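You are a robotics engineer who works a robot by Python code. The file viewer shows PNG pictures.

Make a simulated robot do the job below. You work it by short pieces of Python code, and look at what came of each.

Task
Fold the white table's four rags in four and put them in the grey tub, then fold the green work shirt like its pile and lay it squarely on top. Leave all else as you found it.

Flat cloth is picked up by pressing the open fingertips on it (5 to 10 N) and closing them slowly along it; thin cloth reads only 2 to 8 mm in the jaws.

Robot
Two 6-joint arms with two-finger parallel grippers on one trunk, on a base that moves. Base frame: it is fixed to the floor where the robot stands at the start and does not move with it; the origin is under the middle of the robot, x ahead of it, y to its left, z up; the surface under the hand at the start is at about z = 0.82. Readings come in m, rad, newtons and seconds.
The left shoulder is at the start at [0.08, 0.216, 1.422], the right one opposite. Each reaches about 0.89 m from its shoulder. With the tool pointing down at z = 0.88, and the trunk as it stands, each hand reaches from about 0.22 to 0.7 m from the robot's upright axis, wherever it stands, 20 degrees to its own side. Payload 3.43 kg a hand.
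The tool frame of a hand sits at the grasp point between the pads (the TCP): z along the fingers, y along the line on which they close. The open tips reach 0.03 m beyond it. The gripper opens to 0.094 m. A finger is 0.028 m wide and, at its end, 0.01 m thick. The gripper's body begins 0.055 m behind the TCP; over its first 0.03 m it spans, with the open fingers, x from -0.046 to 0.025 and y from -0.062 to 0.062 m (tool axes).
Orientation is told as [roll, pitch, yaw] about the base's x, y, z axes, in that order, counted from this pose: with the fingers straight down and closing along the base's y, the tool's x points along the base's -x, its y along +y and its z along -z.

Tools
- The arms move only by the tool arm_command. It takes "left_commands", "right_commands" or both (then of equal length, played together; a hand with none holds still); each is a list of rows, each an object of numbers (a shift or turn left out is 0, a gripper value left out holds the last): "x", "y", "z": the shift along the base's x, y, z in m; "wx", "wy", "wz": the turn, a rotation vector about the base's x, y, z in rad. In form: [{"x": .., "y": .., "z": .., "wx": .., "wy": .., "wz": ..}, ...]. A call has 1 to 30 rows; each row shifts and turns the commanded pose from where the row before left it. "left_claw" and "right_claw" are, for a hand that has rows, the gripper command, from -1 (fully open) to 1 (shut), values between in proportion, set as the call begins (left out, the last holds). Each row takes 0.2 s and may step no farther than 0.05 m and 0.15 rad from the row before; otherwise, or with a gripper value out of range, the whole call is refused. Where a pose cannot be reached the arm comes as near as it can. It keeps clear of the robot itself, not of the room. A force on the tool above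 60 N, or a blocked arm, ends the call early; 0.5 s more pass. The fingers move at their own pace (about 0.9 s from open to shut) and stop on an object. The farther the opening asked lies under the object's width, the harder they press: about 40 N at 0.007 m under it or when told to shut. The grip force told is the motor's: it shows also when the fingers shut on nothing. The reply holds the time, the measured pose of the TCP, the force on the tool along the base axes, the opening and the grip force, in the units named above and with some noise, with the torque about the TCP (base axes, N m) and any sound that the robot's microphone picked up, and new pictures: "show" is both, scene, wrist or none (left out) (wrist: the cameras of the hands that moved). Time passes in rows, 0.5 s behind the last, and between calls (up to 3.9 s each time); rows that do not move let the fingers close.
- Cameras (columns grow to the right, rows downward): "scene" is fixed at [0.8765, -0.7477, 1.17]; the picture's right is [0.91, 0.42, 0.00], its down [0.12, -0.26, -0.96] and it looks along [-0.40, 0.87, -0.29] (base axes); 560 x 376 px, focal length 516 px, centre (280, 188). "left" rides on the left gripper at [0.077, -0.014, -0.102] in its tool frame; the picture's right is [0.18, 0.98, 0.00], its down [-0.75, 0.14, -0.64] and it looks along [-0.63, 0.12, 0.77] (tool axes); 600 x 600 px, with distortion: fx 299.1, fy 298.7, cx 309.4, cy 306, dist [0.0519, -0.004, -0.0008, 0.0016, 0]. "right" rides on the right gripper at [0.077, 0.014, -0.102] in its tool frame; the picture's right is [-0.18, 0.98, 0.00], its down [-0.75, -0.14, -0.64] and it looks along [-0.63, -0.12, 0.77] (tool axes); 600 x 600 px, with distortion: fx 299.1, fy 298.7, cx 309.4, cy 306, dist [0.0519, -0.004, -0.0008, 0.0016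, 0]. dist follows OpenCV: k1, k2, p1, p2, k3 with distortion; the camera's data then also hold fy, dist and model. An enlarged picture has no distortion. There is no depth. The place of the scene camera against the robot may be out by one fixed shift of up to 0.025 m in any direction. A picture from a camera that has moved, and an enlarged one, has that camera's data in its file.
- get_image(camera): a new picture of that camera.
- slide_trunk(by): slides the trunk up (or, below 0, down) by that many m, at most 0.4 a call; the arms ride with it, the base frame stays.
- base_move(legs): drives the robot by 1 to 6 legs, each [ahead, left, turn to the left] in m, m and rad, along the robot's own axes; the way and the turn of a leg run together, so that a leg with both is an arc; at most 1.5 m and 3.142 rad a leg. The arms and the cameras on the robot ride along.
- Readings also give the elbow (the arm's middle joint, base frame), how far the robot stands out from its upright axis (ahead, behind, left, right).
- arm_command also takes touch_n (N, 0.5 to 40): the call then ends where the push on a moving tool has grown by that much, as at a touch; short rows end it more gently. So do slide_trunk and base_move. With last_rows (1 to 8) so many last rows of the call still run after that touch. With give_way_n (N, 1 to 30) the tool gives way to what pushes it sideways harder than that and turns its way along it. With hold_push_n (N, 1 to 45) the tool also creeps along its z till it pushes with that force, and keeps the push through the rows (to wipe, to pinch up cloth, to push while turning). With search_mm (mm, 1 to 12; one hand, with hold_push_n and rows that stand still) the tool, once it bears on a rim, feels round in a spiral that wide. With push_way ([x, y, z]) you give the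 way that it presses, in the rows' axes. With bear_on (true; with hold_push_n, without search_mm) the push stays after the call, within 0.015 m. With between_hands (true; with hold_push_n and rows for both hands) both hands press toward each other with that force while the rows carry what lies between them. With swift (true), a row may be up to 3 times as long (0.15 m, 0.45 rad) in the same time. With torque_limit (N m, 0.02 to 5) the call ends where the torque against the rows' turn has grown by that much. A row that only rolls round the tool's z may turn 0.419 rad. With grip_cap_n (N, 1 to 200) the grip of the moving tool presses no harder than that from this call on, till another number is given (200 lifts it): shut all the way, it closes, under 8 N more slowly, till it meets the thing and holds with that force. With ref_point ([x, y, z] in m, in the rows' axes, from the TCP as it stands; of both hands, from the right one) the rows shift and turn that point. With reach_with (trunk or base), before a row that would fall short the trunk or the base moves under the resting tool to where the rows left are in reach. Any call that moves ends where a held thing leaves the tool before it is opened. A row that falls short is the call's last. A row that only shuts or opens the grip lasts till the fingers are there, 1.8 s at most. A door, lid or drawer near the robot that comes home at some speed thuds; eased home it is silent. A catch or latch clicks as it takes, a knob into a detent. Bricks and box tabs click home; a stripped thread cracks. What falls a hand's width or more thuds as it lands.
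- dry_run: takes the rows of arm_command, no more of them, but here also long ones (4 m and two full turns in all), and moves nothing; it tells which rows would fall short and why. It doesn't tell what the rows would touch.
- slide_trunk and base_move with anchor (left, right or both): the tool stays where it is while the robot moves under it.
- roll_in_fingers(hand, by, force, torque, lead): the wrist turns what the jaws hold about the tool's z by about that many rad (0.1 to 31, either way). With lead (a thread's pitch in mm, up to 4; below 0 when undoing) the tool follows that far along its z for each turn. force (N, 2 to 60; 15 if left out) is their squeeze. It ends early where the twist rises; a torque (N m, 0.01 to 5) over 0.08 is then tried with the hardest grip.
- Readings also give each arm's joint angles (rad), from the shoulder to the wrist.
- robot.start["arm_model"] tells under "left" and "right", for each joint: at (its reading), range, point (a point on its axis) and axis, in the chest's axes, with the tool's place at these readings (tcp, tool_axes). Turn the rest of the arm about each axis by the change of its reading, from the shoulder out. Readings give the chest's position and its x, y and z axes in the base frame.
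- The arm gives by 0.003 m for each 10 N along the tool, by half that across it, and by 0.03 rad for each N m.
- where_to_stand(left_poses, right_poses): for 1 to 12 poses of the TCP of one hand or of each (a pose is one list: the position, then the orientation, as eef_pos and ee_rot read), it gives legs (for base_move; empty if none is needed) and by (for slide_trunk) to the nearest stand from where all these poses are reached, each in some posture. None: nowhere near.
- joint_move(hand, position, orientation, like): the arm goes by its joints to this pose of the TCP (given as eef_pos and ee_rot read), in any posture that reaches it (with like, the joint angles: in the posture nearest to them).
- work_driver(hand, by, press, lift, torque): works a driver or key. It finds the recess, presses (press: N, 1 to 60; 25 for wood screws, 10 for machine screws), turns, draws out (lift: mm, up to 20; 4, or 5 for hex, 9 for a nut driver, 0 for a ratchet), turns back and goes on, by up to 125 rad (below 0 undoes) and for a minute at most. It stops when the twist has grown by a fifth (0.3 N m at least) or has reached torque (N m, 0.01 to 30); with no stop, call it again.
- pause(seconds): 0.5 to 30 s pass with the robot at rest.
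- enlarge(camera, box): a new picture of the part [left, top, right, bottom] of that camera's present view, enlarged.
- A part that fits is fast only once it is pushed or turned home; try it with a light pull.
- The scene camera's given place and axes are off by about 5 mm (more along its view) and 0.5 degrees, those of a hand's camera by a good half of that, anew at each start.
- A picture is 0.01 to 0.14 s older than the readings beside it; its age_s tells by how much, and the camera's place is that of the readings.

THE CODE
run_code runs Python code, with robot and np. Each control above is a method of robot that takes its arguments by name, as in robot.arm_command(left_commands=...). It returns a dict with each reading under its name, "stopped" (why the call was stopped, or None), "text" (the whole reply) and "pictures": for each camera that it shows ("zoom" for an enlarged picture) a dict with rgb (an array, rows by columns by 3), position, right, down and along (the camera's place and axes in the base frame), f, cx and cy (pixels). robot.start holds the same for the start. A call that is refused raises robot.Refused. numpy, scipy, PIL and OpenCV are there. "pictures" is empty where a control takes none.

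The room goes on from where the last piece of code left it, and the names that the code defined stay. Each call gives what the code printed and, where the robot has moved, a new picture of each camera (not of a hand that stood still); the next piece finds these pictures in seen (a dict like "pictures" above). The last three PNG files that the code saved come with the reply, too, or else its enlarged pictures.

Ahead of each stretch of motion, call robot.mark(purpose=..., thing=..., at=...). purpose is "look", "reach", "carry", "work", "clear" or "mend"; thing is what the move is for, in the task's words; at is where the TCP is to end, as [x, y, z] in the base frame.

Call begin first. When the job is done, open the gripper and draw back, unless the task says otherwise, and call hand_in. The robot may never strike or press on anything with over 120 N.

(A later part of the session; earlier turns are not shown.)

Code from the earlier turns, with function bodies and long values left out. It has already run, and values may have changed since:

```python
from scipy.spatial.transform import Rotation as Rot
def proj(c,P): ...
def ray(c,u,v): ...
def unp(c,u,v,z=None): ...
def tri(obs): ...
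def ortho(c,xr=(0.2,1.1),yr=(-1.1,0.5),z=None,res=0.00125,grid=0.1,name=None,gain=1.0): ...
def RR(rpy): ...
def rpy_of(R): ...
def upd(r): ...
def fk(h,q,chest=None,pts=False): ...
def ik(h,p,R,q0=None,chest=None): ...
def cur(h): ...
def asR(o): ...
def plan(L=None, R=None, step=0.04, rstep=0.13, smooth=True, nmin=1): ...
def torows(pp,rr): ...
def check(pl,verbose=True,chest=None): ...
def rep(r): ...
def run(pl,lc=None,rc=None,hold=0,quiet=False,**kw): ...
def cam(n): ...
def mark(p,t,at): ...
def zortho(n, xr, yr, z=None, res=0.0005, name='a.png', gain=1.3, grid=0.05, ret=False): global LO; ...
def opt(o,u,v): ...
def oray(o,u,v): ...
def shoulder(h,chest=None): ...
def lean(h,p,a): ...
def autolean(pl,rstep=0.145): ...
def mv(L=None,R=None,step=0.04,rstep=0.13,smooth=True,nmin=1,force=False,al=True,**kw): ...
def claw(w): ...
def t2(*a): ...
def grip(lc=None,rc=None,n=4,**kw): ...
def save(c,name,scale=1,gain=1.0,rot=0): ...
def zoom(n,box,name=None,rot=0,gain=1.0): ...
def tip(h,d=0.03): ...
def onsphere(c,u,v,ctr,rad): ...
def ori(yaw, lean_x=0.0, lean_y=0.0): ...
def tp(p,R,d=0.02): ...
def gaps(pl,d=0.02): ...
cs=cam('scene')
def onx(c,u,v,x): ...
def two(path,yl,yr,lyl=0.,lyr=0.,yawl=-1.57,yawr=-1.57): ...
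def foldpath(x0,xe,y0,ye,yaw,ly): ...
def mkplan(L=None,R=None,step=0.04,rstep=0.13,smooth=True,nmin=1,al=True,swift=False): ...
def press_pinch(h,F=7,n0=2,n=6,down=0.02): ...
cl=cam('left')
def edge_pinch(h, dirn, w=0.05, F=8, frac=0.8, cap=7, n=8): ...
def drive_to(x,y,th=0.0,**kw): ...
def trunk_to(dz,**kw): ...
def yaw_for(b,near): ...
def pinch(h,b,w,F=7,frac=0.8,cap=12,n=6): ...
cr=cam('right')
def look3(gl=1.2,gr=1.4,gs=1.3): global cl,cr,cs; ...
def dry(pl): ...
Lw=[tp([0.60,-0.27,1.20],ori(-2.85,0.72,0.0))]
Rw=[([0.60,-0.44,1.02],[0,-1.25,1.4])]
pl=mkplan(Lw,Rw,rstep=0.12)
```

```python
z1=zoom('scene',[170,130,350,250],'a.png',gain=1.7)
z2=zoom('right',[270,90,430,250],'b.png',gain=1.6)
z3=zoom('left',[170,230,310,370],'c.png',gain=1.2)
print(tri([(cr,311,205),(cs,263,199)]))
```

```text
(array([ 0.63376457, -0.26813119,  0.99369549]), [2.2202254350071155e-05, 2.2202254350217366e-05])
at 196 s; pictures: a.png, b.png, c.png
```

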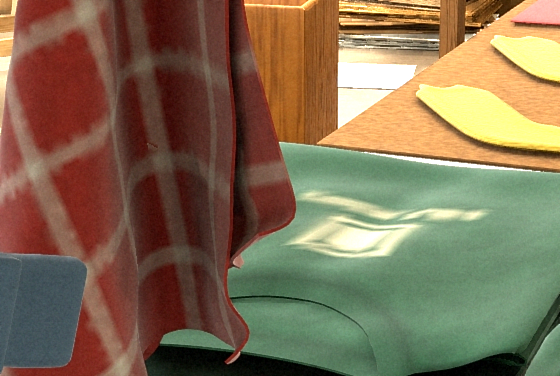

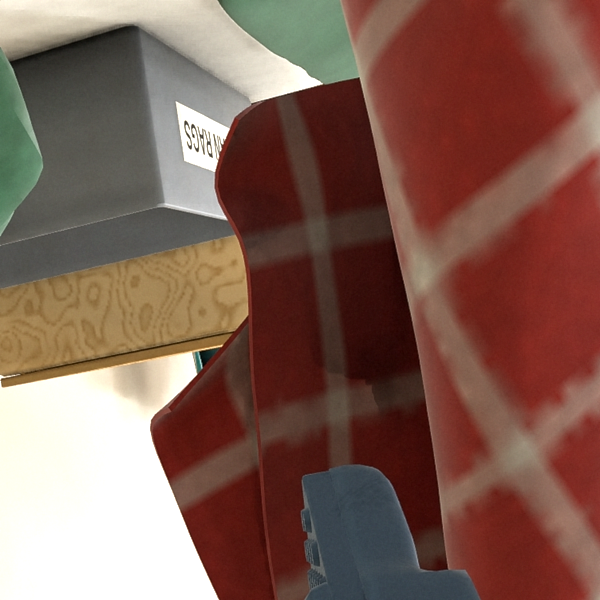

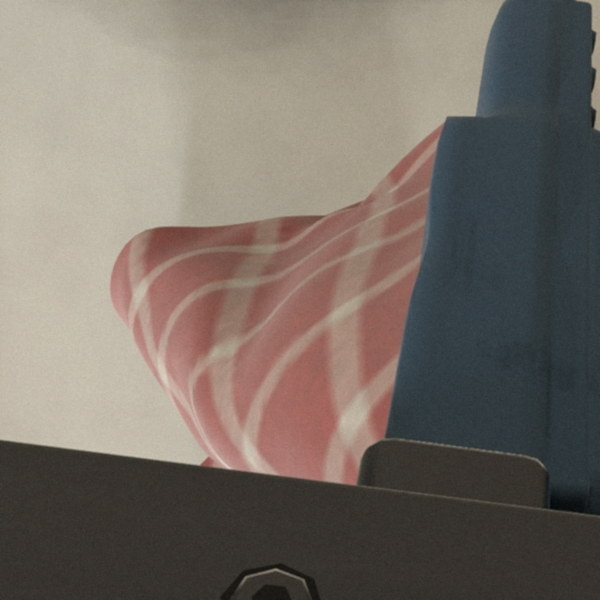

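```python
print('inner corner',tri([(z1,226,363),(z2,250,104)]))
print('inner bend',tri([(z1,248,332),(z2,217,180)]))
print('outer bulge',tri([(z1,294,215),(z2,152,422)]))
for t in (0.50,0.52,0.54,0.56,0.58):
    p=z1['position']+ray(z1,238,266)*t;print(t,p.round(3),proj(z2,p).round(),proj(z3,p).round())
print(tip('left',0.017))
```

```text
inner corner (array([ 0.60196565, -0.25969337,  0.92944134]), [0.000754422490249702, 0.0007544224902497279])
inner bend (array([ 0.61162985, -0.25956014,  0.9432121 ]), [0.000385171182112609, 0.00038517118211253004])
outer bulge (array([ 0.63476372, -0.26637462,  0.99362207]), [9.323382182661642e-05, 9.323382182678621e-05])
0.5 [ 0.65  -0.336  1.   ] [  8. 498.] [650. 146.]
0.52 [ 0.641 -0.319  0.993] [ 67. 447.] [578. 155.]
0.54 [ 0.632 -0.303  0.986] [122. 399.] [507. 165.]
0.56 [ 0.623 -0.286  0.979] [172. 356.] [437. 174.]
0.58 [ 0.614 -0.27   0.973] [219. 315.] [367. 184.]
[ 0.59753332 -0.27023829  1.20245291]
at 196 s; pictures: none, as the robot has not moved
```

```python
for pos in ([0.60,-0.33,1.17],[0.62,-0.36,1.17],[0.58,-0.38,1.17]):
  for yw_,ln in [(-3.1,0.3),(-3.25,0.3),(-3.25,0.45),(-3.35,0.45)]:
    Rm=ori(yw_,ln,-ln*0.4);p,_=tp(pos,Rm);q,e,er=ik('left',p,Rm);print(pos,yw_,ln,round(e,3),round(er,3),q.round(2))
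for pos in ([0.63,-0.35,0.97],[0.61,-0.40,0.97]):
  for hd in (1.7,1.9,2.1):
    for pt in (-1.3,-1.0):
        Rm=RR([0,pt,hd]);p,_=tp(pos,Rm);q,e,er=ik('right',p,Rm);print(pos,hd,pt,round(e,3),round(er,3),q.round(2))
```

```text
[0.6, -0.33, 1.17] -3.1 0.3 0.013 0.079 [-0.52  0.66  0.    1.75 -0.05 -2.01 -2.61]
[0.6, -0.33, 1.17] -3.25 0.3 0.013 0.079 [-0.52  0.66  0.    1.75 -0.05 -2.01 -2.76]
[0.6, -0.33, 1.17] -3.25 0.45 0.0 0.0 [-0.53  0.6   0.    1.86 -0.07 -1.98 -2.77]
[0.6, -0.33, 1.17] -3.35 0.45 0.0 0.0 [-0.53  0.6   0.    1.86 -0.07 -1.98 -2.87]
[0.62, -0.36, 1.17] -3.1 0.3 0.004 0.019 [-0.55  0.76  0.    1.59 -0.06 -2.01 -2.59]
[0.62, -0.36, 1.17] -3.25 0.3 0.004 0.019 [-0.55  0.76  0.    1.59 -0.06 -2.01 -2.74]
[0.62, -0.36, 1.17] -3.25 0.45 0.0 0.0 [-0.56  0.67  0.    1.73 -0.09 -1.92 -2.74]
[0.62, -0.36, 1.17] -3.35 0.45 0.0 0.0 [-0.56  0.67  0.    1.73 -0.09 -1.92 -2.84]
[0.58, -0.38, 1.17] -3.1 0.3 0.011 0.065 [-0.63  0.69  0.    1.7  -0.09 -2.01 -2.53]
[0.58, -0.38, 1.17] -3.25 0.3 0.011 0.065 [-0.63  0.69  0.    1.7  -0.09 -2.01 -2.68]
[0.58, -0.38, 1.17] -3.25 0.45 0.0 0.0 [-0.64  0.63  0.    1.82 -0.13 -1.97 -2.69]
[0.58, -0.38, 1.17] -3.35 0.45 0.0 0.0 [-0.64  0.63  0.    1.82 -0.13 -1.97 -2.79]
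[0.63, -0.35, 0.97] 1.7 -1.3 0.0 0.0 [ 0.14  0.82  0.    0.31  1.21 -1.68 -2.07]
[0.63, -0.35, 0.97] 1.7 -1.0 0.0 0.0 [ 0.09  0.61  0.    0.9   0.98 -1.72 -1.74]
[0.63, -0.35, 0.97] 1.9 -1.3 0.016 0.083 [ 0.12  0.89  0.    0.22  1.11 -1.74 -2.15]
[0.63, -0.35, 0.97] 1.9 -1.0 0.0 0.0 [ 0.07  0.81  0.    0.53  0.91 -1.77 -1.98]
[0.63, -0.35, 0.97] 2.1 -1.3 0.032 0.163 [ 0.09  0.92  0.    0.22  1.01 -1.82 -2.21]
[0.63, -0.35, 0.97] 2.1 -1.0 0.01 0.052 [ 0.05  0.98  0.    0.22  0.81 -1.75 -2.21]
[0.61, -0.4, 0.97] 1.7 -1.3 0.0 0.0 [ 0.24  0.69  0.    0.55  1.19 -1.81 -1.99]
[0.61, -0.4, 0.97] 1.7 -1.0 0.0 0.0 [ 0.19  0.56  0.    1.    0.97 -1.82 -1.76]
[0.61, -0.4, 0.97] 1.9 -1.3 0.011 0.057 [ 0.21  0.88  0.    0.22  1.06 -1.83 -2.2 ]
[0.61, -0.4, 0.97] 1.9 -1.0 0.0 0.0 [ 0.16  0.72  0.    0.71  0.9  -1.89 -1.97]
[0.61, -0.4, 0.97] 2.1 -1.3 0.027 0.133 [ 0.17  0.92  0.    0.22  0.96 -1.9  -2.26]
[0.61, -0.4, 0.97] 2.1 -1.0 0.003 0.017 [ 0.13  0.97  0.    0.22  0.77 -1.83 -2.27]
at 196 s; pictures: none, as the robot has not moved
```

```python
Lw=[tp([0.595,-0.345,1.185],ori(-3.42,0.5,-0.2))]
Rw=[([0.62,-0.49,1.03],[0,-1.15,1.55])]
pl=mkplan(Lw,Rw,step=0.025,rstep=0.09)
if check(pl) and dry(pl): run(pl)
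```

```text
left rows 7 worst 0.0000 m 0.000 rad at 4 max joint step 0.05 q [-0.57  0.61  0.    1.89 -0.1  -1.97 -2.92]
right rows 7 worst 0.0000 m 0.000 rad at 7 max joint step 0.04 q [ 0.36  0.57  0.    1.04  1.14 -1.89 -1.67]
every row is in reach
t=201.7 stop=None
  L p=[ 0.5858 -0.3407  1.2019] rot=[0.065 0.539 2.883] F=[ 1.9  3.1 -1.4] open=0.0063 g=40
  R p=[ 0.6195 -0.4898  1.0296] rot=[-0.002 -1.154  1.555] F=[-1.8 -0.8  0. ] open=0.0452 g=0
  left joints allow a turn about the tool's z of: [0.0, -5.934]
  right joints allow a turn about the tool's z of: [4.538, -1.222]
at 202 s; pictures: scene, right, left
```

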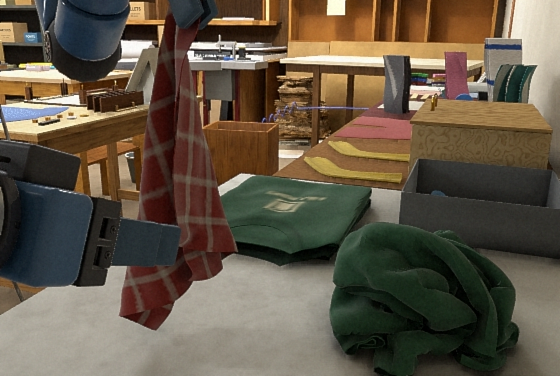

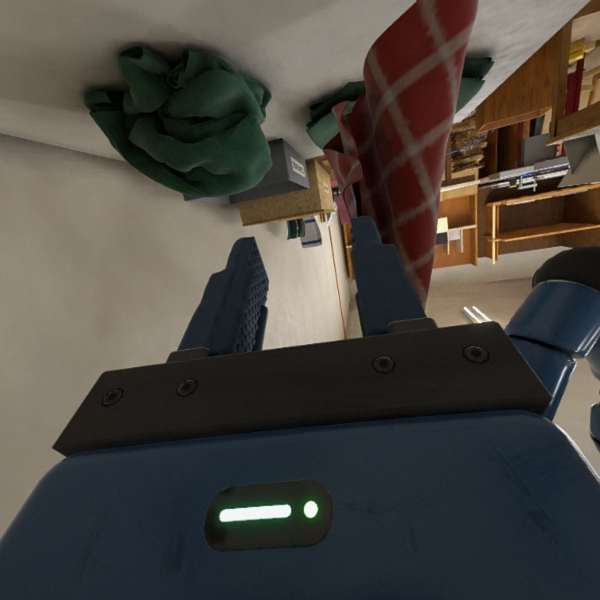

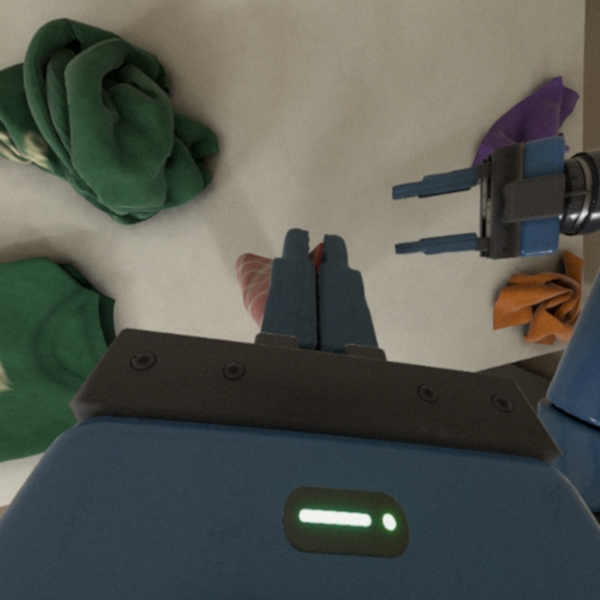

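```python
z1=zoom('scene',[110,130,350,291],'a.png',gain=1.7)
z2=zoom('right',[220,70,460,310],'b.png',gain=1.6)
z3=zoom('left',[170,180,420,380],'c.png',gain=1.2)
```

```text
at 204 s; pictures: a.png, b.png, c.png
```

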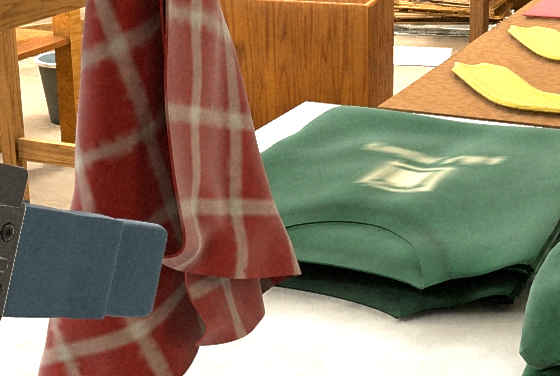

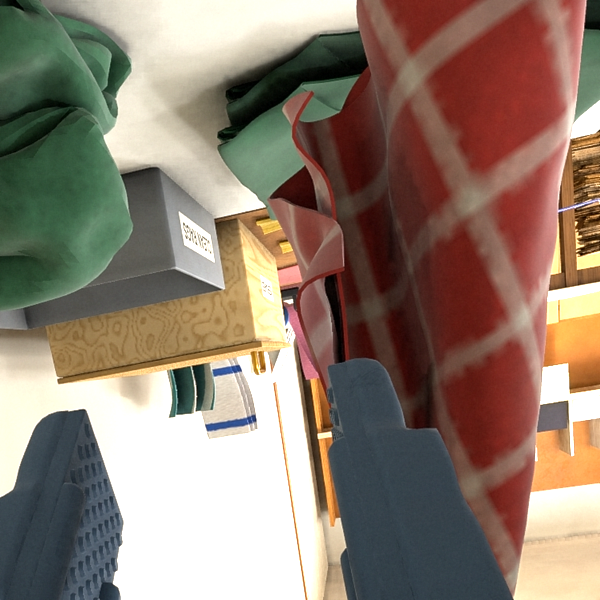

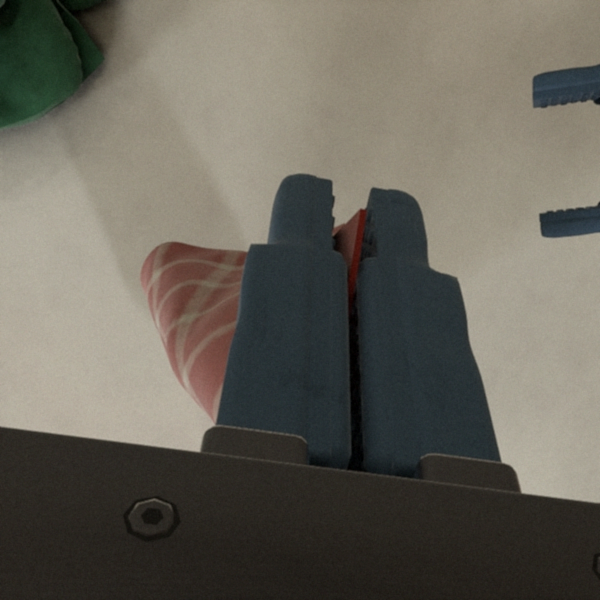

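```python
print('outer corner',tri([(z1,161,262),(z2,344,268)]))
print('outer bend',tri([(z1,183,245),(z2,298,295)]))
print('outer lower edge',tri([(z1,190,272),(z2,338,222)]))
print('outer bulge',tri([(z1,300,273),(z2,268,200)]))
print('inner corner',tri([(z1,198,343),(z2,312,92)]))
print(tip('left',0.017))
```

```text
outer corner (array([ 0.58726627, -0.36301974,  0.97385568]), [0.0031761110384744434, 0.003176111038474394])
outer bend (array([ 0.60061014, -0.36343659,  0.98137126]), [0.000433406407731723, 0.00043340640773191426])
outer lower edge (array([ 0.58502559, -0.33852942,  0.95817573]), [0.001987529533996683, 0.001987529533996647])
outer bulge (array([ 0.60664109, -0.27772925,  0.9367812 ]), [0.0010215044239780076, 0.0010215044239781062])
inner corner (array([ 0.58706478, -0.33691679,  0.92094367]), [0.00019532450749178327, 0.00019532450749156955])
[ 0.59393542 -0.34399414  1.18734103]
at 204 s; pictures: none, as the robot has not moved
```

```python
oHR=[0,-1.3,1.55];RH=RR(oHR);G=np.array([0.594,-0.339,0.974])-RH[:,2]*0.03
mark('reach','red rag',G)
mv(R=[(G-RH[:,2]*0.055,oHR),(G,oHR)],rc=claw(0.034),step=0.022)
z1=zoom('scene',[110,150,320,291],'a.png',gain=1.7)
z2=zoom('right',[200,130,420,350],'b.png',gain=1.6)
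```

```text
t=205.4 stop=None
  L p=[ 0.5858 -0.3402  1.2018] rot=[0.065 0.541 2.885] F=[ 1.9  2.8 -2.1] open=0.0063 g=41
  R p=[ 0.5941 -0.3673  0.9821] rot=[ 0.014 -1.292  1.534] F=[-2.6 -2.  -0.2] open=0.0342 g=0
  right joints allow a turn about the tool's z of: [4.712, -1.222]
at 206 s; pictures: scene, right, a.png, b.png
```

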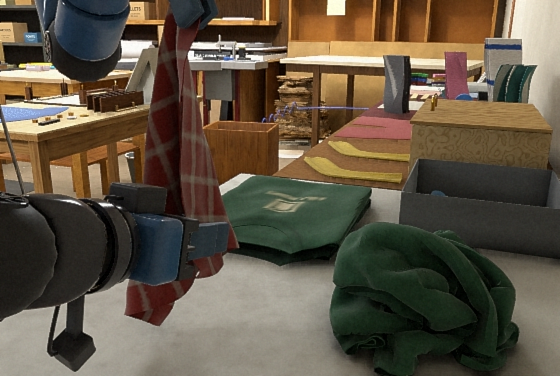

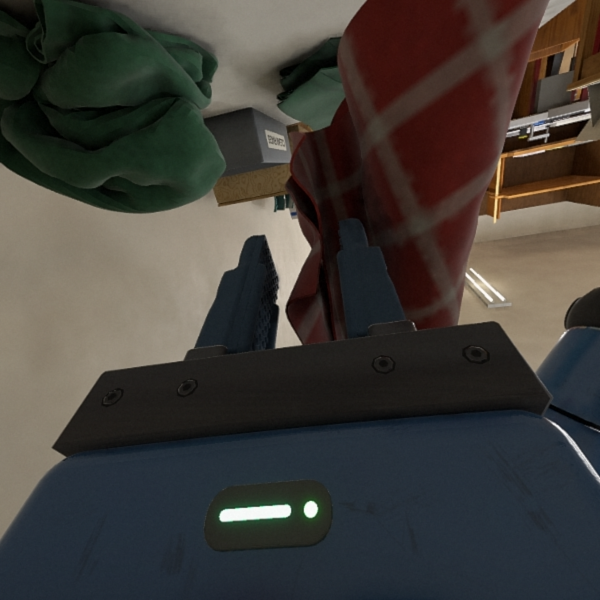

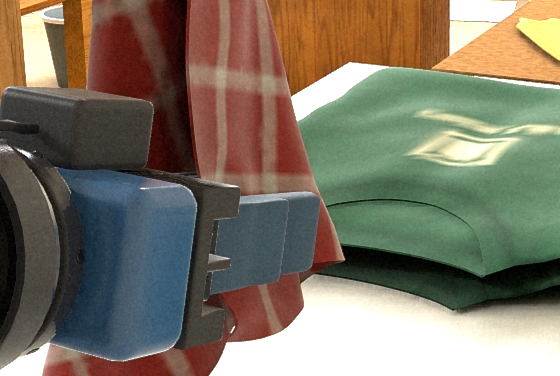

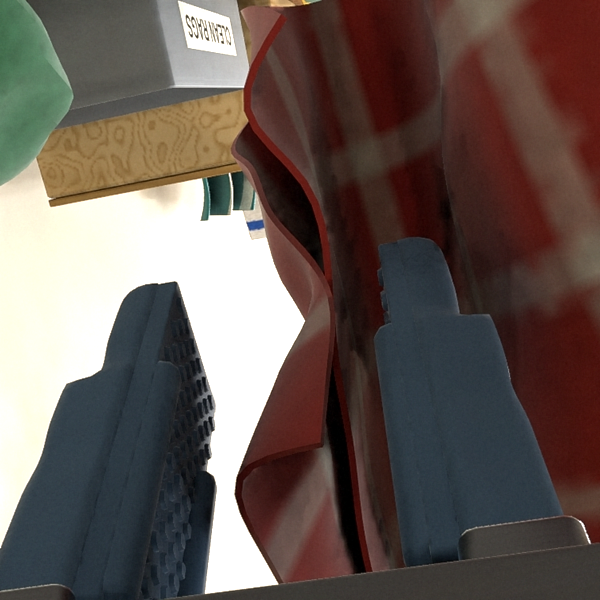

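```python
r=upd(robot.arm_command(right_commands=[dict(y=-0.006,z=0.002),{'x':0.},{'x':0.}],right_claw=1));rep(r)
z2=zoom('right',[200,130,420,350],'b.png',gain=1.6)
print(np.linalg.norm(tip('left',0.017)-tip('right',0.017)))
Lw=[tp([0.59,-0.30,1.18],ori(-2.8,0.55,-0.05)),tp([0.59,-0.26,1.16],ori(-2.2,0.6,0.2)),tp([0.59,-0.245,1.135],ori(-1.57,0.55,0.42))]
Rw=[tp([0.59,-0.42,1.0],ori(1.55,0.15,0.9)),tp([0.59,-0.46,1.07],ori(1.55,0.35,0.4)),tp([0.59,-0.478,1.135],ori(1.57,0.55,0.0))]
pl=mkplan(Lw,Rw,step=0.03);ok=check(pl);print(gaps(pl));dry(pl)
```

```text
t=210.6 stop=None
  L p=[ 0.5865 -0.3403  1.2015] rot=[0.065 0.539 2.885] F=[ 1.8  2.4 -1.5] open=0.0063 g=40
  R p=[ 0.5943 -0.374   0.9833] rot=[-0.026 -1.3    1.567] F=[-87.4 -54.3  -4.8] open=0.0057 g=40
  right joints allow a turn about the tool's z of: [4.712, -1.222]
0.20866052734428744
left rows 14 worst 0.0000 m 0.000 rad at 1 max joint step 0.13 q [-0.64  0.49  0.    1.82 -0.73 -1.97 -1.35]
right rows 14 worst 0.0000 m 0.000 rad at 9 max joint step 0.11 q [-0.02  0.33  0.    2.19 -0.02 -1.97 -1.55]
[0.207 0.209 0.21  0.212 0.215 0.217 0.218 0.217 0.218 0.219 0.22  0.223
 0.226 0.23  0.233]
every row is in reach
at 211 s; pictures: scene, right, b.png
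```

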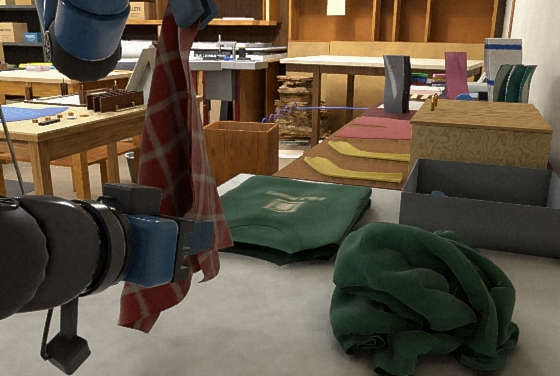

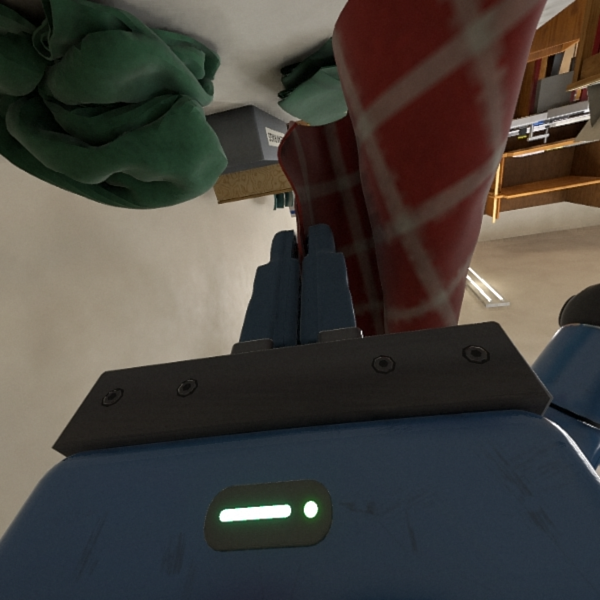

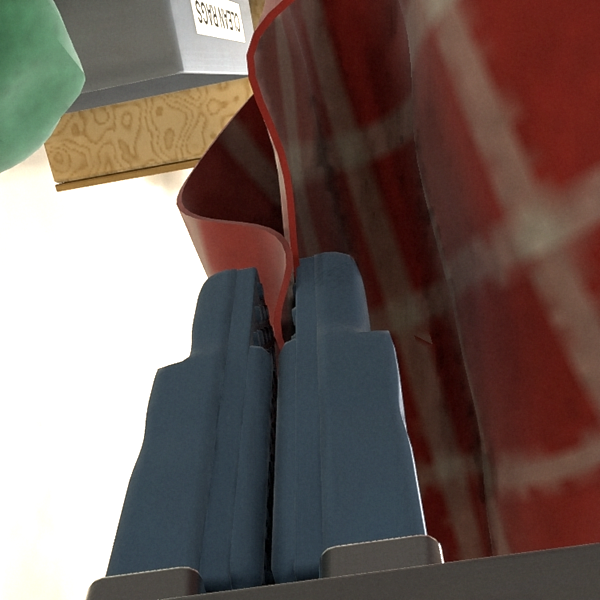

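```python
r=upd(robot.pause(seconds=0.5));rep(r);print(r['right_ft_torque'],r['right_joint angles'],r['right_elbow'])
```

```text
t=215.6 stop=None
  L p=[ 0.5856 -0.3409  1.2021] rot=[0.065 0.541 2.883] F=[ 0.8  3.6 -0.5] open=0.0063 g=39
  R p=[ 0.5936 -0.374   0.9837] rot=[-0.014 -1.295  1.562] F=[-6.2 -3.7 -0.6] open=0.0059 g=40
[0.53, 0.11, -0.19] [0.173, 0.412, 0.0, 1.07, 1.283, -1.684, -1.702] [0.28, -0.519, 1.105]
at 216 s; pictures: scene
```

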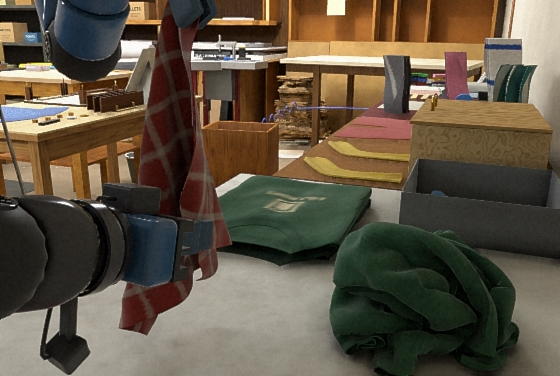

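```python
pl=mkplan(Lw,Rw,step=0.03)
mark('work','red rag',Rw[-1][0]);run(pl,grip_cap_n=20)
```

```text
t=218.9 stop=None
  L p=[ 0.5801 -0.2531  1.1509] rot=[ 0.581  0.396 -1.45 ] F=[0.8 2.5 0.8] open=0.0064 g=21
  R p=[ 0.5793 -0.4773  1.1526] rot=[-0.546 -0.003  1.564] F=[-1.4  0.3 -0.8] open=0.0062 g=22
  left joints allow a turn about the tool's z of: [1.571, -4.363]
  right joints allow a turn about the tool's z of: [4.538, -1.396]
at 219 s; pictures: scene, right, left
```

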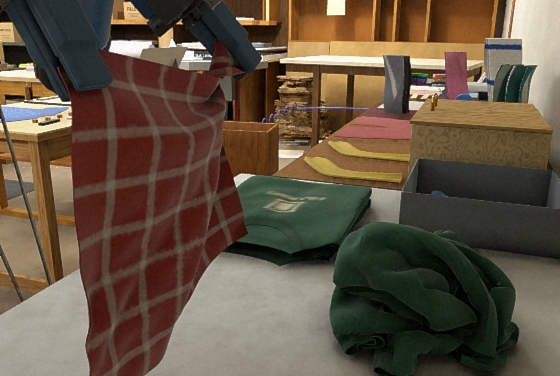

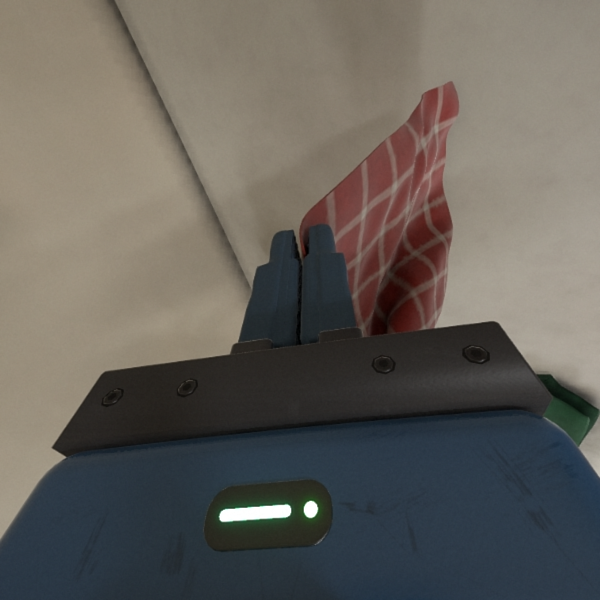

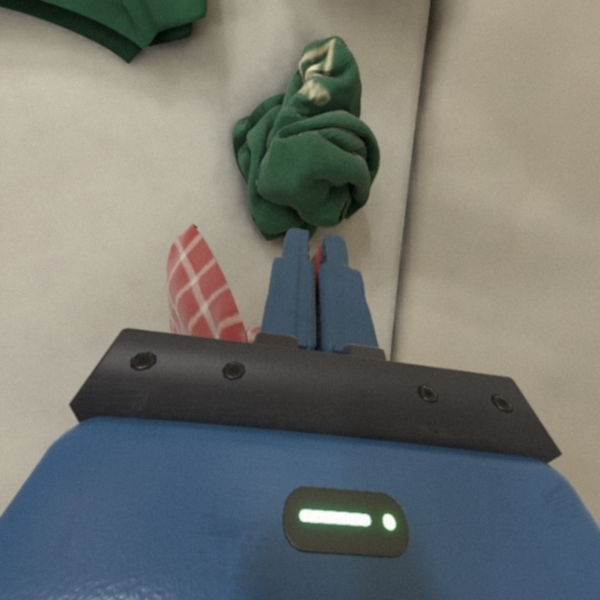

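```python
z1=zoom('scene',[150,15,290,109],'a.png',gain=1.9)
z2=zoom('scene',[40,20,300,195],'b.png',gain=1.7)
z3=zoom('right',[290,170,470,350],'c.png',gain=1.4)
```

```text
at 223 s; pictures: a.png, b.png, c.png
```

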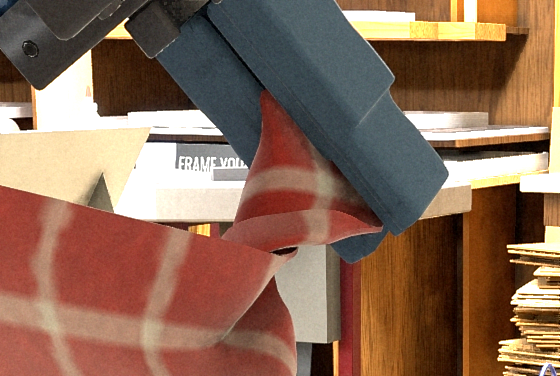

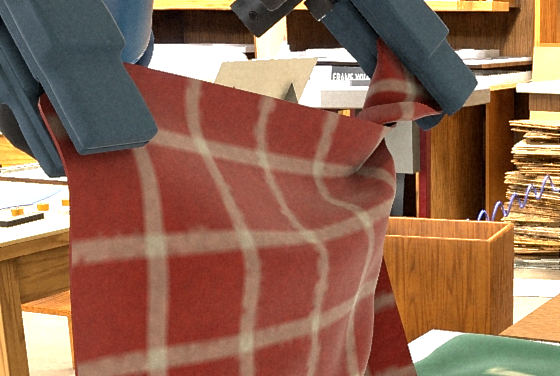

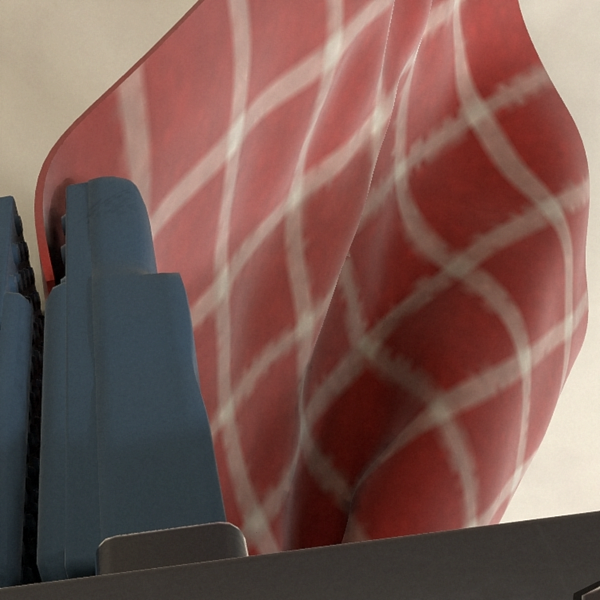

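```python
path=[(0.62,1.135,0.55),(0.59,1.085,0.5),(0.50,1.005,0.4),(0.40,0.955,0.3),(0.335,0.945,0.25)]
Lw=[tp([x,-0.285,z],ori(-1.75,a+0.15,0.3)) for x,z,a in path];Rw=[tp([x,-0.522,z],ori(1.57,a,0.0)) for x,z,a in path]
pl=mkplan(Lw,Rw,step=0.028);ok=check(pl);print(gaps(pl))
if ok and dry(pl):
    mark('work','red rag',Rw[-1][0]);run(pl)
    OL=zortho('left',(0.30,0.63),(-0.52,-0.2),name='a.png',gain=1.1)
    OR=zortho('right',(0.30,0.63),(-0.62,-0.30),name='b.png')
    OS=zortho('scene',(0.30,0.63),(-0.52,-0.2),name='c.png')
```

```text
left rows 15 worst 0.0000 m 0.000 rad at 15 max joint step 0.10 q [-1.11 -0.05  0.    2.   -0.54 -1.99 -0.86]
right rows 15 worst 0.0000 m 0.000 rad at 9 max joint step 0.08 q [ 0.19 -0.47  0.    2.41  0.05 -1.7  -1.75]
[0.232 0.236 0.237 0.237 0.237 0.237 0.237 0.237 0.237 0.237 0.237 0.237
 0.237 0.237 0.237 0.237]
left hand would fall short: row 15 (row 15: the arm would meet the robot's body; short by 0.026 m and 0.017 rad; no clear posture reaches the last pose from here; it does with the base -0.1 m ahead and 0.0 to the left; it does with the tool turned by [-0.244, 0.052, -0.087] rad about the base axes; with reach_with the robot looks for a place from which the rows are in reach)
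at 223 s; pictures: scene
```

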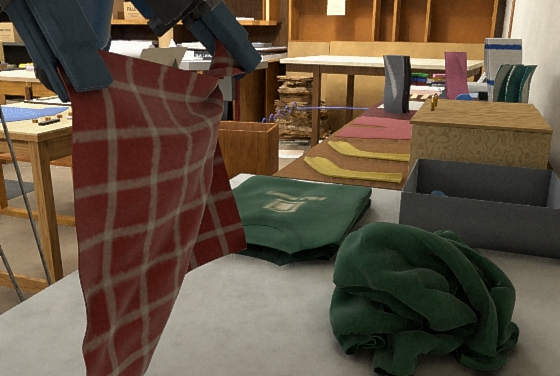

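```python
path=[(0.655,1.135,0.45),(0.625,1.085,0.45),(0.535,1.005,0.35),(0.435,0.955,0.25),(0.37,0.945,0.2)]
Lw=[tp([x,-0.29,z],ori(-1.75,a+0.1,0.25)) for x,z,a in path];Rw=[tp([x,-0.527,z],ori(1.57,a,0.0)) for x,z,a in path]
pl=mkplan(Lw,Rw,step=0.028);ok=check(pl);print(gaps(pl))
if ok and dry(pl):
    mark('work','red rag',Rw[-1][0]);run(pl)
    OL=zortho('left',(0.32,0.65),(-0.52,-0.2),name='a.png',gain=1.1)
    OR=zortho('right',(0.32,0.65),(-0.62,-0.30),name='b.png')
    OS=zortho('scene',(0.32,0.65),(-0.52,-0.2),name='c.png')
```

```text
left rows 16 worst 0.0000 m 0.000 rad at 12 max joint step 0.14 q [-0.96  0.02  0.    1.96 -0.43 -1.98 -0.96]
right rows 16 worst 0.0000 m 0.000 rad at 10 max joint step 0.15 q [ 0.18 -0.32  0.    2.32  0.04 -1.8  -1.73]
[0.232 0.235 0.237 0.237 0.237 0.237 0.237 0.237 0.237 0.237 0.237 0.237
 0.237 0.237 0.237 0.237 0.237]
every row is in reach
t=227.0 stop=None
  L p=[ 0.3639 -0.2939  0.9629] rot=[ 0.251  0.295 -1.716] F=[2.7 1.7 0.3] open=0.0064 g=20
  R p=[ 0.3667 -0.5273  0.964 ] rot=[-0.204  0.002  1.574] F=[-0.4 -0.9  0.5] open=0.0062 g=21
  left joints allow a turn about the tool's z of: [1.92, -3.84]
  right joints allow a turn about the tool's z of: [4.712, -1.222]
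at 227 s; pictures: scene, right, left, a.png, b.png, c.png
```

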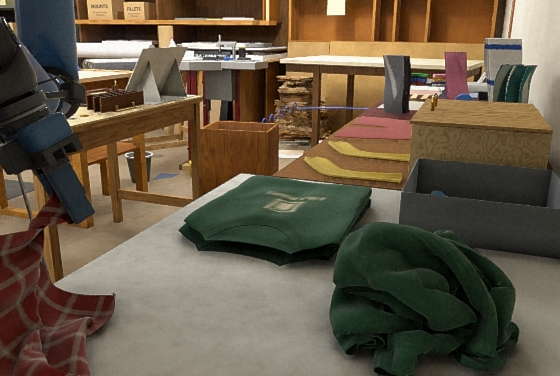

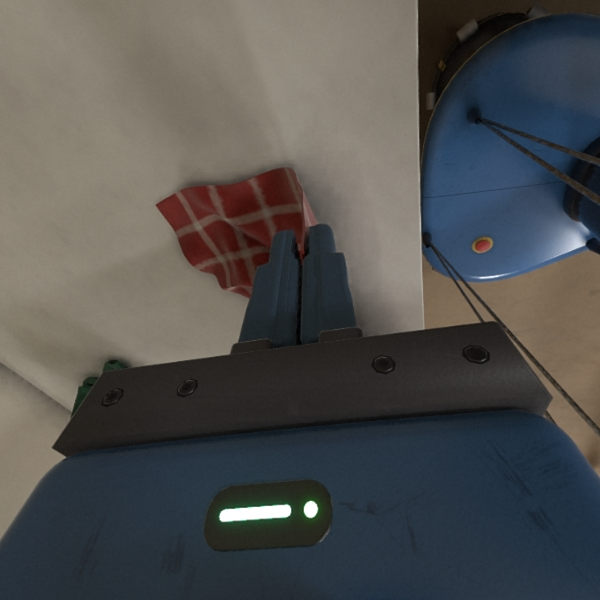

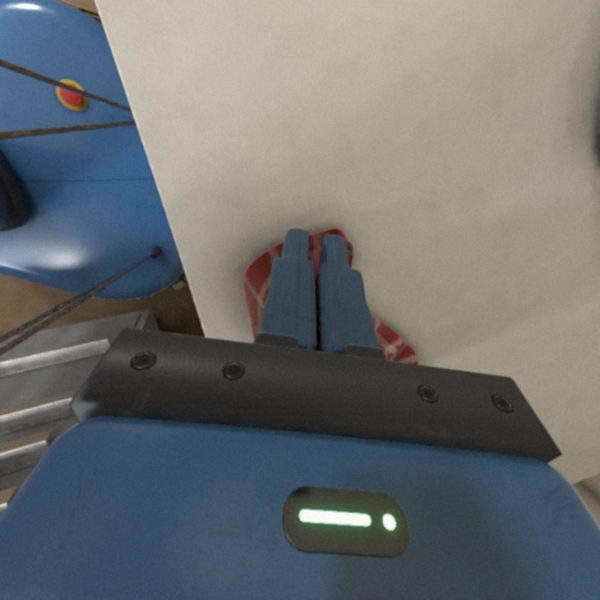

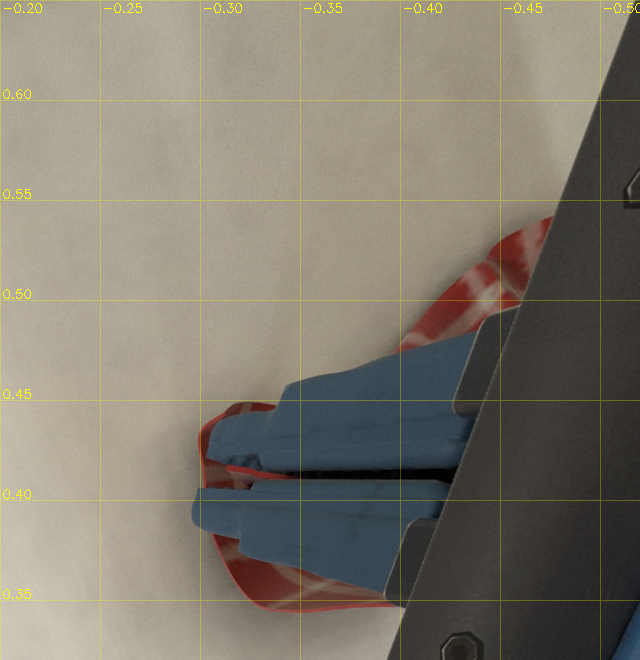

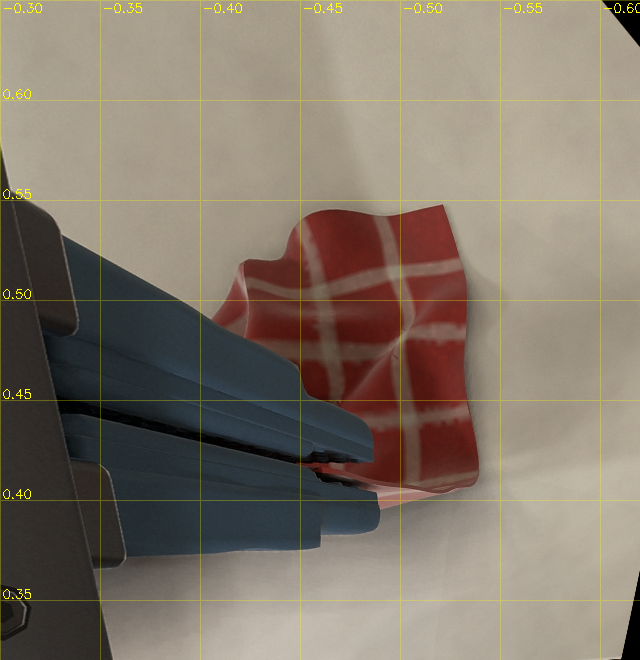

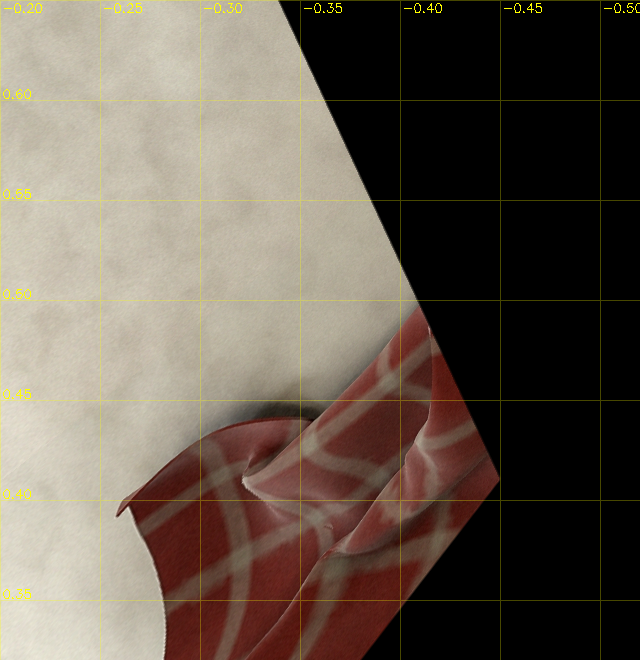

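```python
mark('mend','red rag',[0.66,-0.42,1.22])
grip(lc=claw(0.04),n=2)
oH=[0,-1.15,-0.95]
Lw=[([0.385,-0.24,1.0],ori(-1.5,0.4,0.0)),([0.45,-0.21,1.02],[0,-0.7,-1.15]),([0.52,-0.255,1.0],oH)]
Rw=[tp([0.45,-0.53,1.01],ori(0.8,0.25)),tp([0.58,-0.48,1.12],ori(-0.2,0.4)),tp([0.66,-0.42,1.21],ori(-1.1,0.45,0.15))]
pl=mkplan(Lw,Rw,step=0.035,rstep=0.14)
if check(pl) and dry(pl): run(pl)
```

```text
t=228.2 stop=None
  L p=[ 0.3637 -0.2939  0.9629] rot=[ 0.253  0.295 -1.716] F=[1.6 2.5 0.6] open=0.0405 g=0
  R p=[ 0.3665 -0.5273  0.9642] rot=[-0.204  0.002  1.574] F=[ 0.9 -1.7 -0.3] open=0.0062 g=22
  left joints allow a turn about the tool's z of: [1.92, -3.84]
left rows 20 worst 0.0000 m 0.000 rad at 9 max joint step 0.12 q [-0.15 -0.12  0.    1.89  0.9  -1.   -1.  ]
right rows 20 worst 0.0000 m 0.000 rad at 10 max joint step 0.16 q [-0.07  0.6   0.    1.99  0.13 -1.96  1.25]
every row is in reach
t=233.7 stop=None
  L p=[ 0.5198 -0.2554  1.0002] rot=[-0.012 -1.145 -0.935] F=[-1.4  1.6 -4.6] open=0.0405 g=0
  R p=[ 0.6506 -0.4231  1.2277] rot=[ 0.625 -0.12  -1.136] F=[-0.7 -1.2 -1.9] open=0.0062 g=21
  left joints allow a turn about the tool's z of: [1.92, -3.84]
  right joints allow a turn about the tool's z of: [1.745, -4.189]
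at 234 s; pictures: scene, right, left
```

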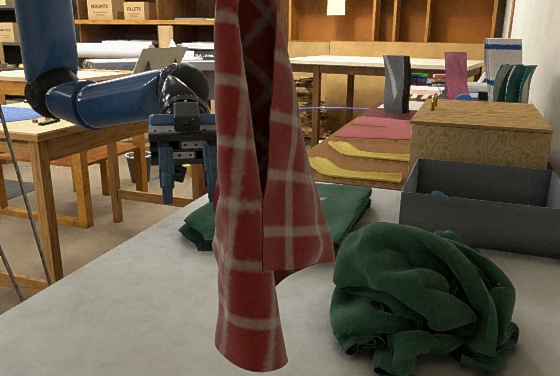

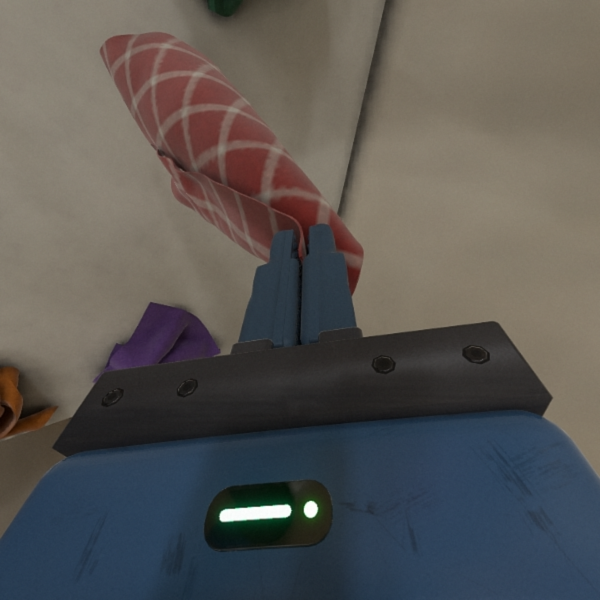

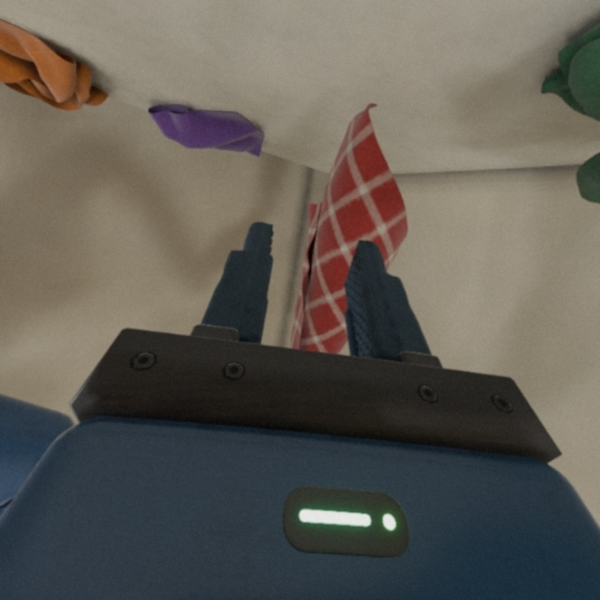

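```python
cs=cam('scene');cl=cam('left');cr=cam('right')
z1=zoom('scene',[90,90,400,376],'a.png',gain=1.6)
z2=zoom('left',[180,80,460,360],'b.png',gain=1.2)
z3=zoom('right',[100,50,450,400],'c.png',gain=1.3)
```

```text
at 236 s; pictures: a.png, b.png, c.png
```

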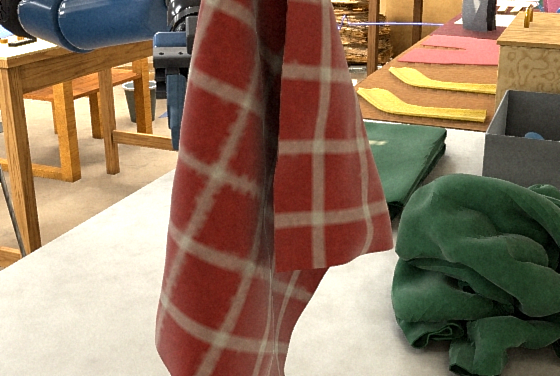

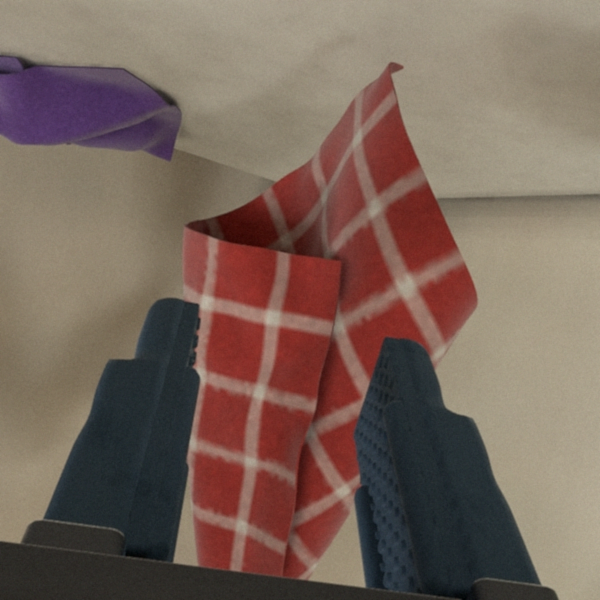

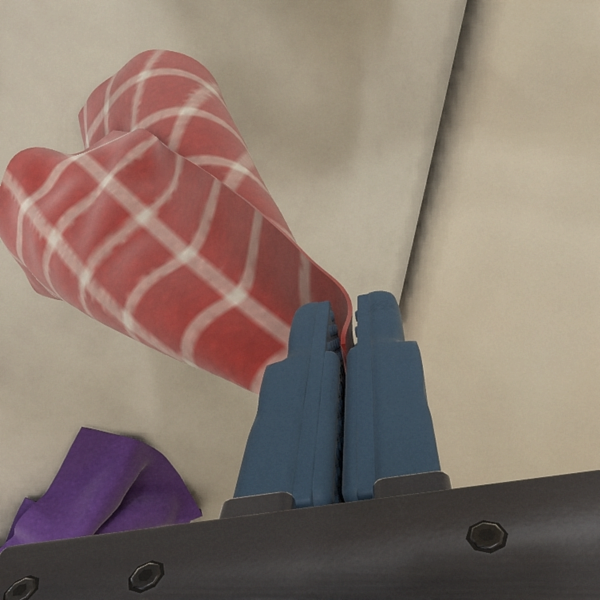

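```python
Rw=[tp([0.64,-0.42,1.21],ori(-1.95,0.62,0.1))]
pl=mkplan(R=Rw,step=0.03,rstep=0.08)
if check(pl) and dry(pl): run(pl)
```

```text
right rows 11 worst 0.0000 m 0.000 rad at 9 max joint step 0.08 q [-0.11  0.53  0.    2.1   0.03 -1.96  2.09]
every row is in reach
t=242.4 stop=None
  L p=[ 0.52   -0.2552  1.    ] rot=[-0.012 -1.143 -0.934] F=[-1.3  1.5 -4.6] open=0.0405 g=0
  R p=[ 0.6295 -0.4218  1.2263] rot=[ 0.593  0.319 -1.848] F=[-1.5  0.6 -0.5] open=0.0062 g=22
  right joints allow a turn about the tool's z of: [0.873, -5.061]
at 242 s; pictures: scene, right
```

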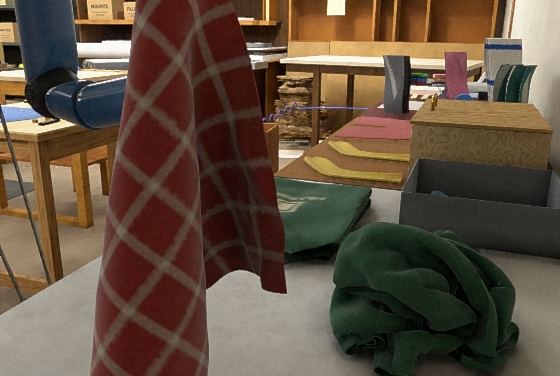

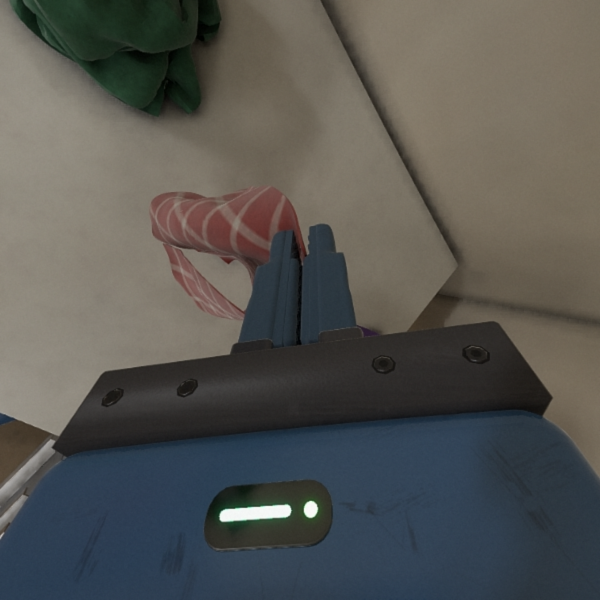

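```python
z1=zoom('scene',[60,90,400,376],'a.png',gain=1.6)
z2=zoom('left',[180,80,460,360],'b.png',gain=1.2)
z3=zoom('right',[100,50,450,400],'c.png',gain=1.3)
```

```text
at 244 s; pictures: a.png, b.png, c.png
```

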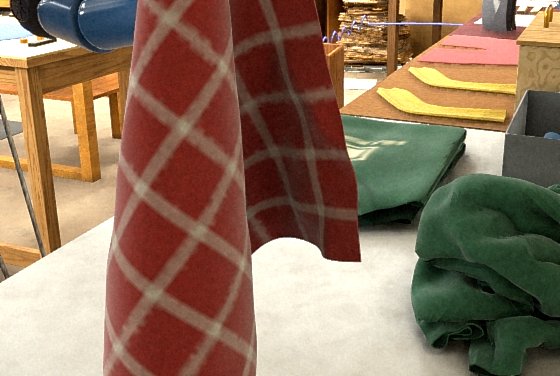

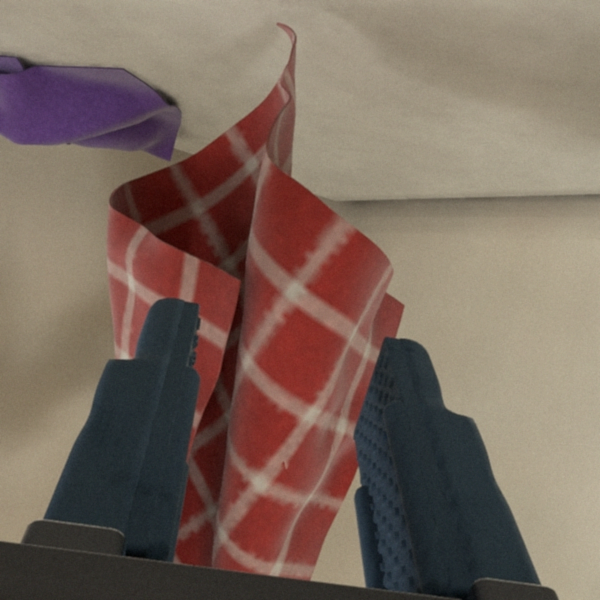

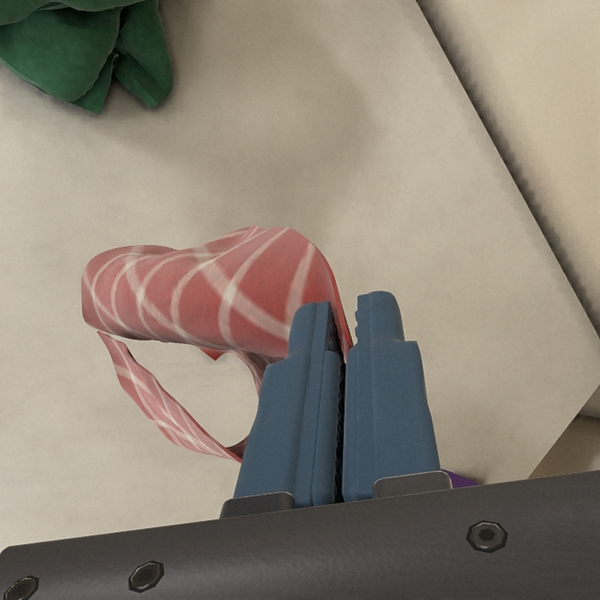

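```python
print(tri([(z1,360,261),(z2,403,305)]),tip('right',0.02))
pR,RRr=cur('right')
def turn(Rm,a): return Rot.from_rotvec([0,0,a]).as_matrix()@Rm
Rw=[tp([0.63,-0.37,1.21],turn(RRr,0.7)),tp([0.60,-0.31,1.21],turn(RRr,1.45))]
Lw=[([0.53,-0.15,1.01],[0,-1.15,-1.2]),([0.58,-0.09,1.02],[0,-1.15,-1.45])]
pl=mkplan(Lw,Rw,step=0.03,rstep=0.09)
if check(pl) and dry(pl): run(pl)
```

```text
(array([ 0.71944212, -0.3929933 ,  0.96128876]), [0.003484347056377865, 0.0034843470563777263]) [ 0.6416738  -0.4198559   1.21055138]
left rows 17 worst 0.0000 m 0.000 rad at 17 max joint step 0.07 q [ 0.32  0.36  0.    1.36  1.17 -1.81 -1.52]
right rows 17 worst 0.0000 m 0.000 rad at 5 max joint step 0.08 q [-0.05  0.59  0.    1.89  0.83 -1.98  0.99]
every row is in reach
t=249.1 stop=None
  L p=[ 0.5804 -0.09    1.0206] rot=[-0.009 -1.159 -1.442] F=[-2.6 -0.2 -1.5] open=0.0405 g=0
  R p=[ 0.6    -0.3222  1.2255] rot=[ 0.805  0.073 -0.353] F=[-0.7 -1.2  0.2] open=0.0062 g=22
  left joints allow a turn about the tool's z of: [1.396, -4.538]
  right joints allow a turn about the tool's z of: [1.92, -3.84]
at 249 s; pictures: scene, right, left
```

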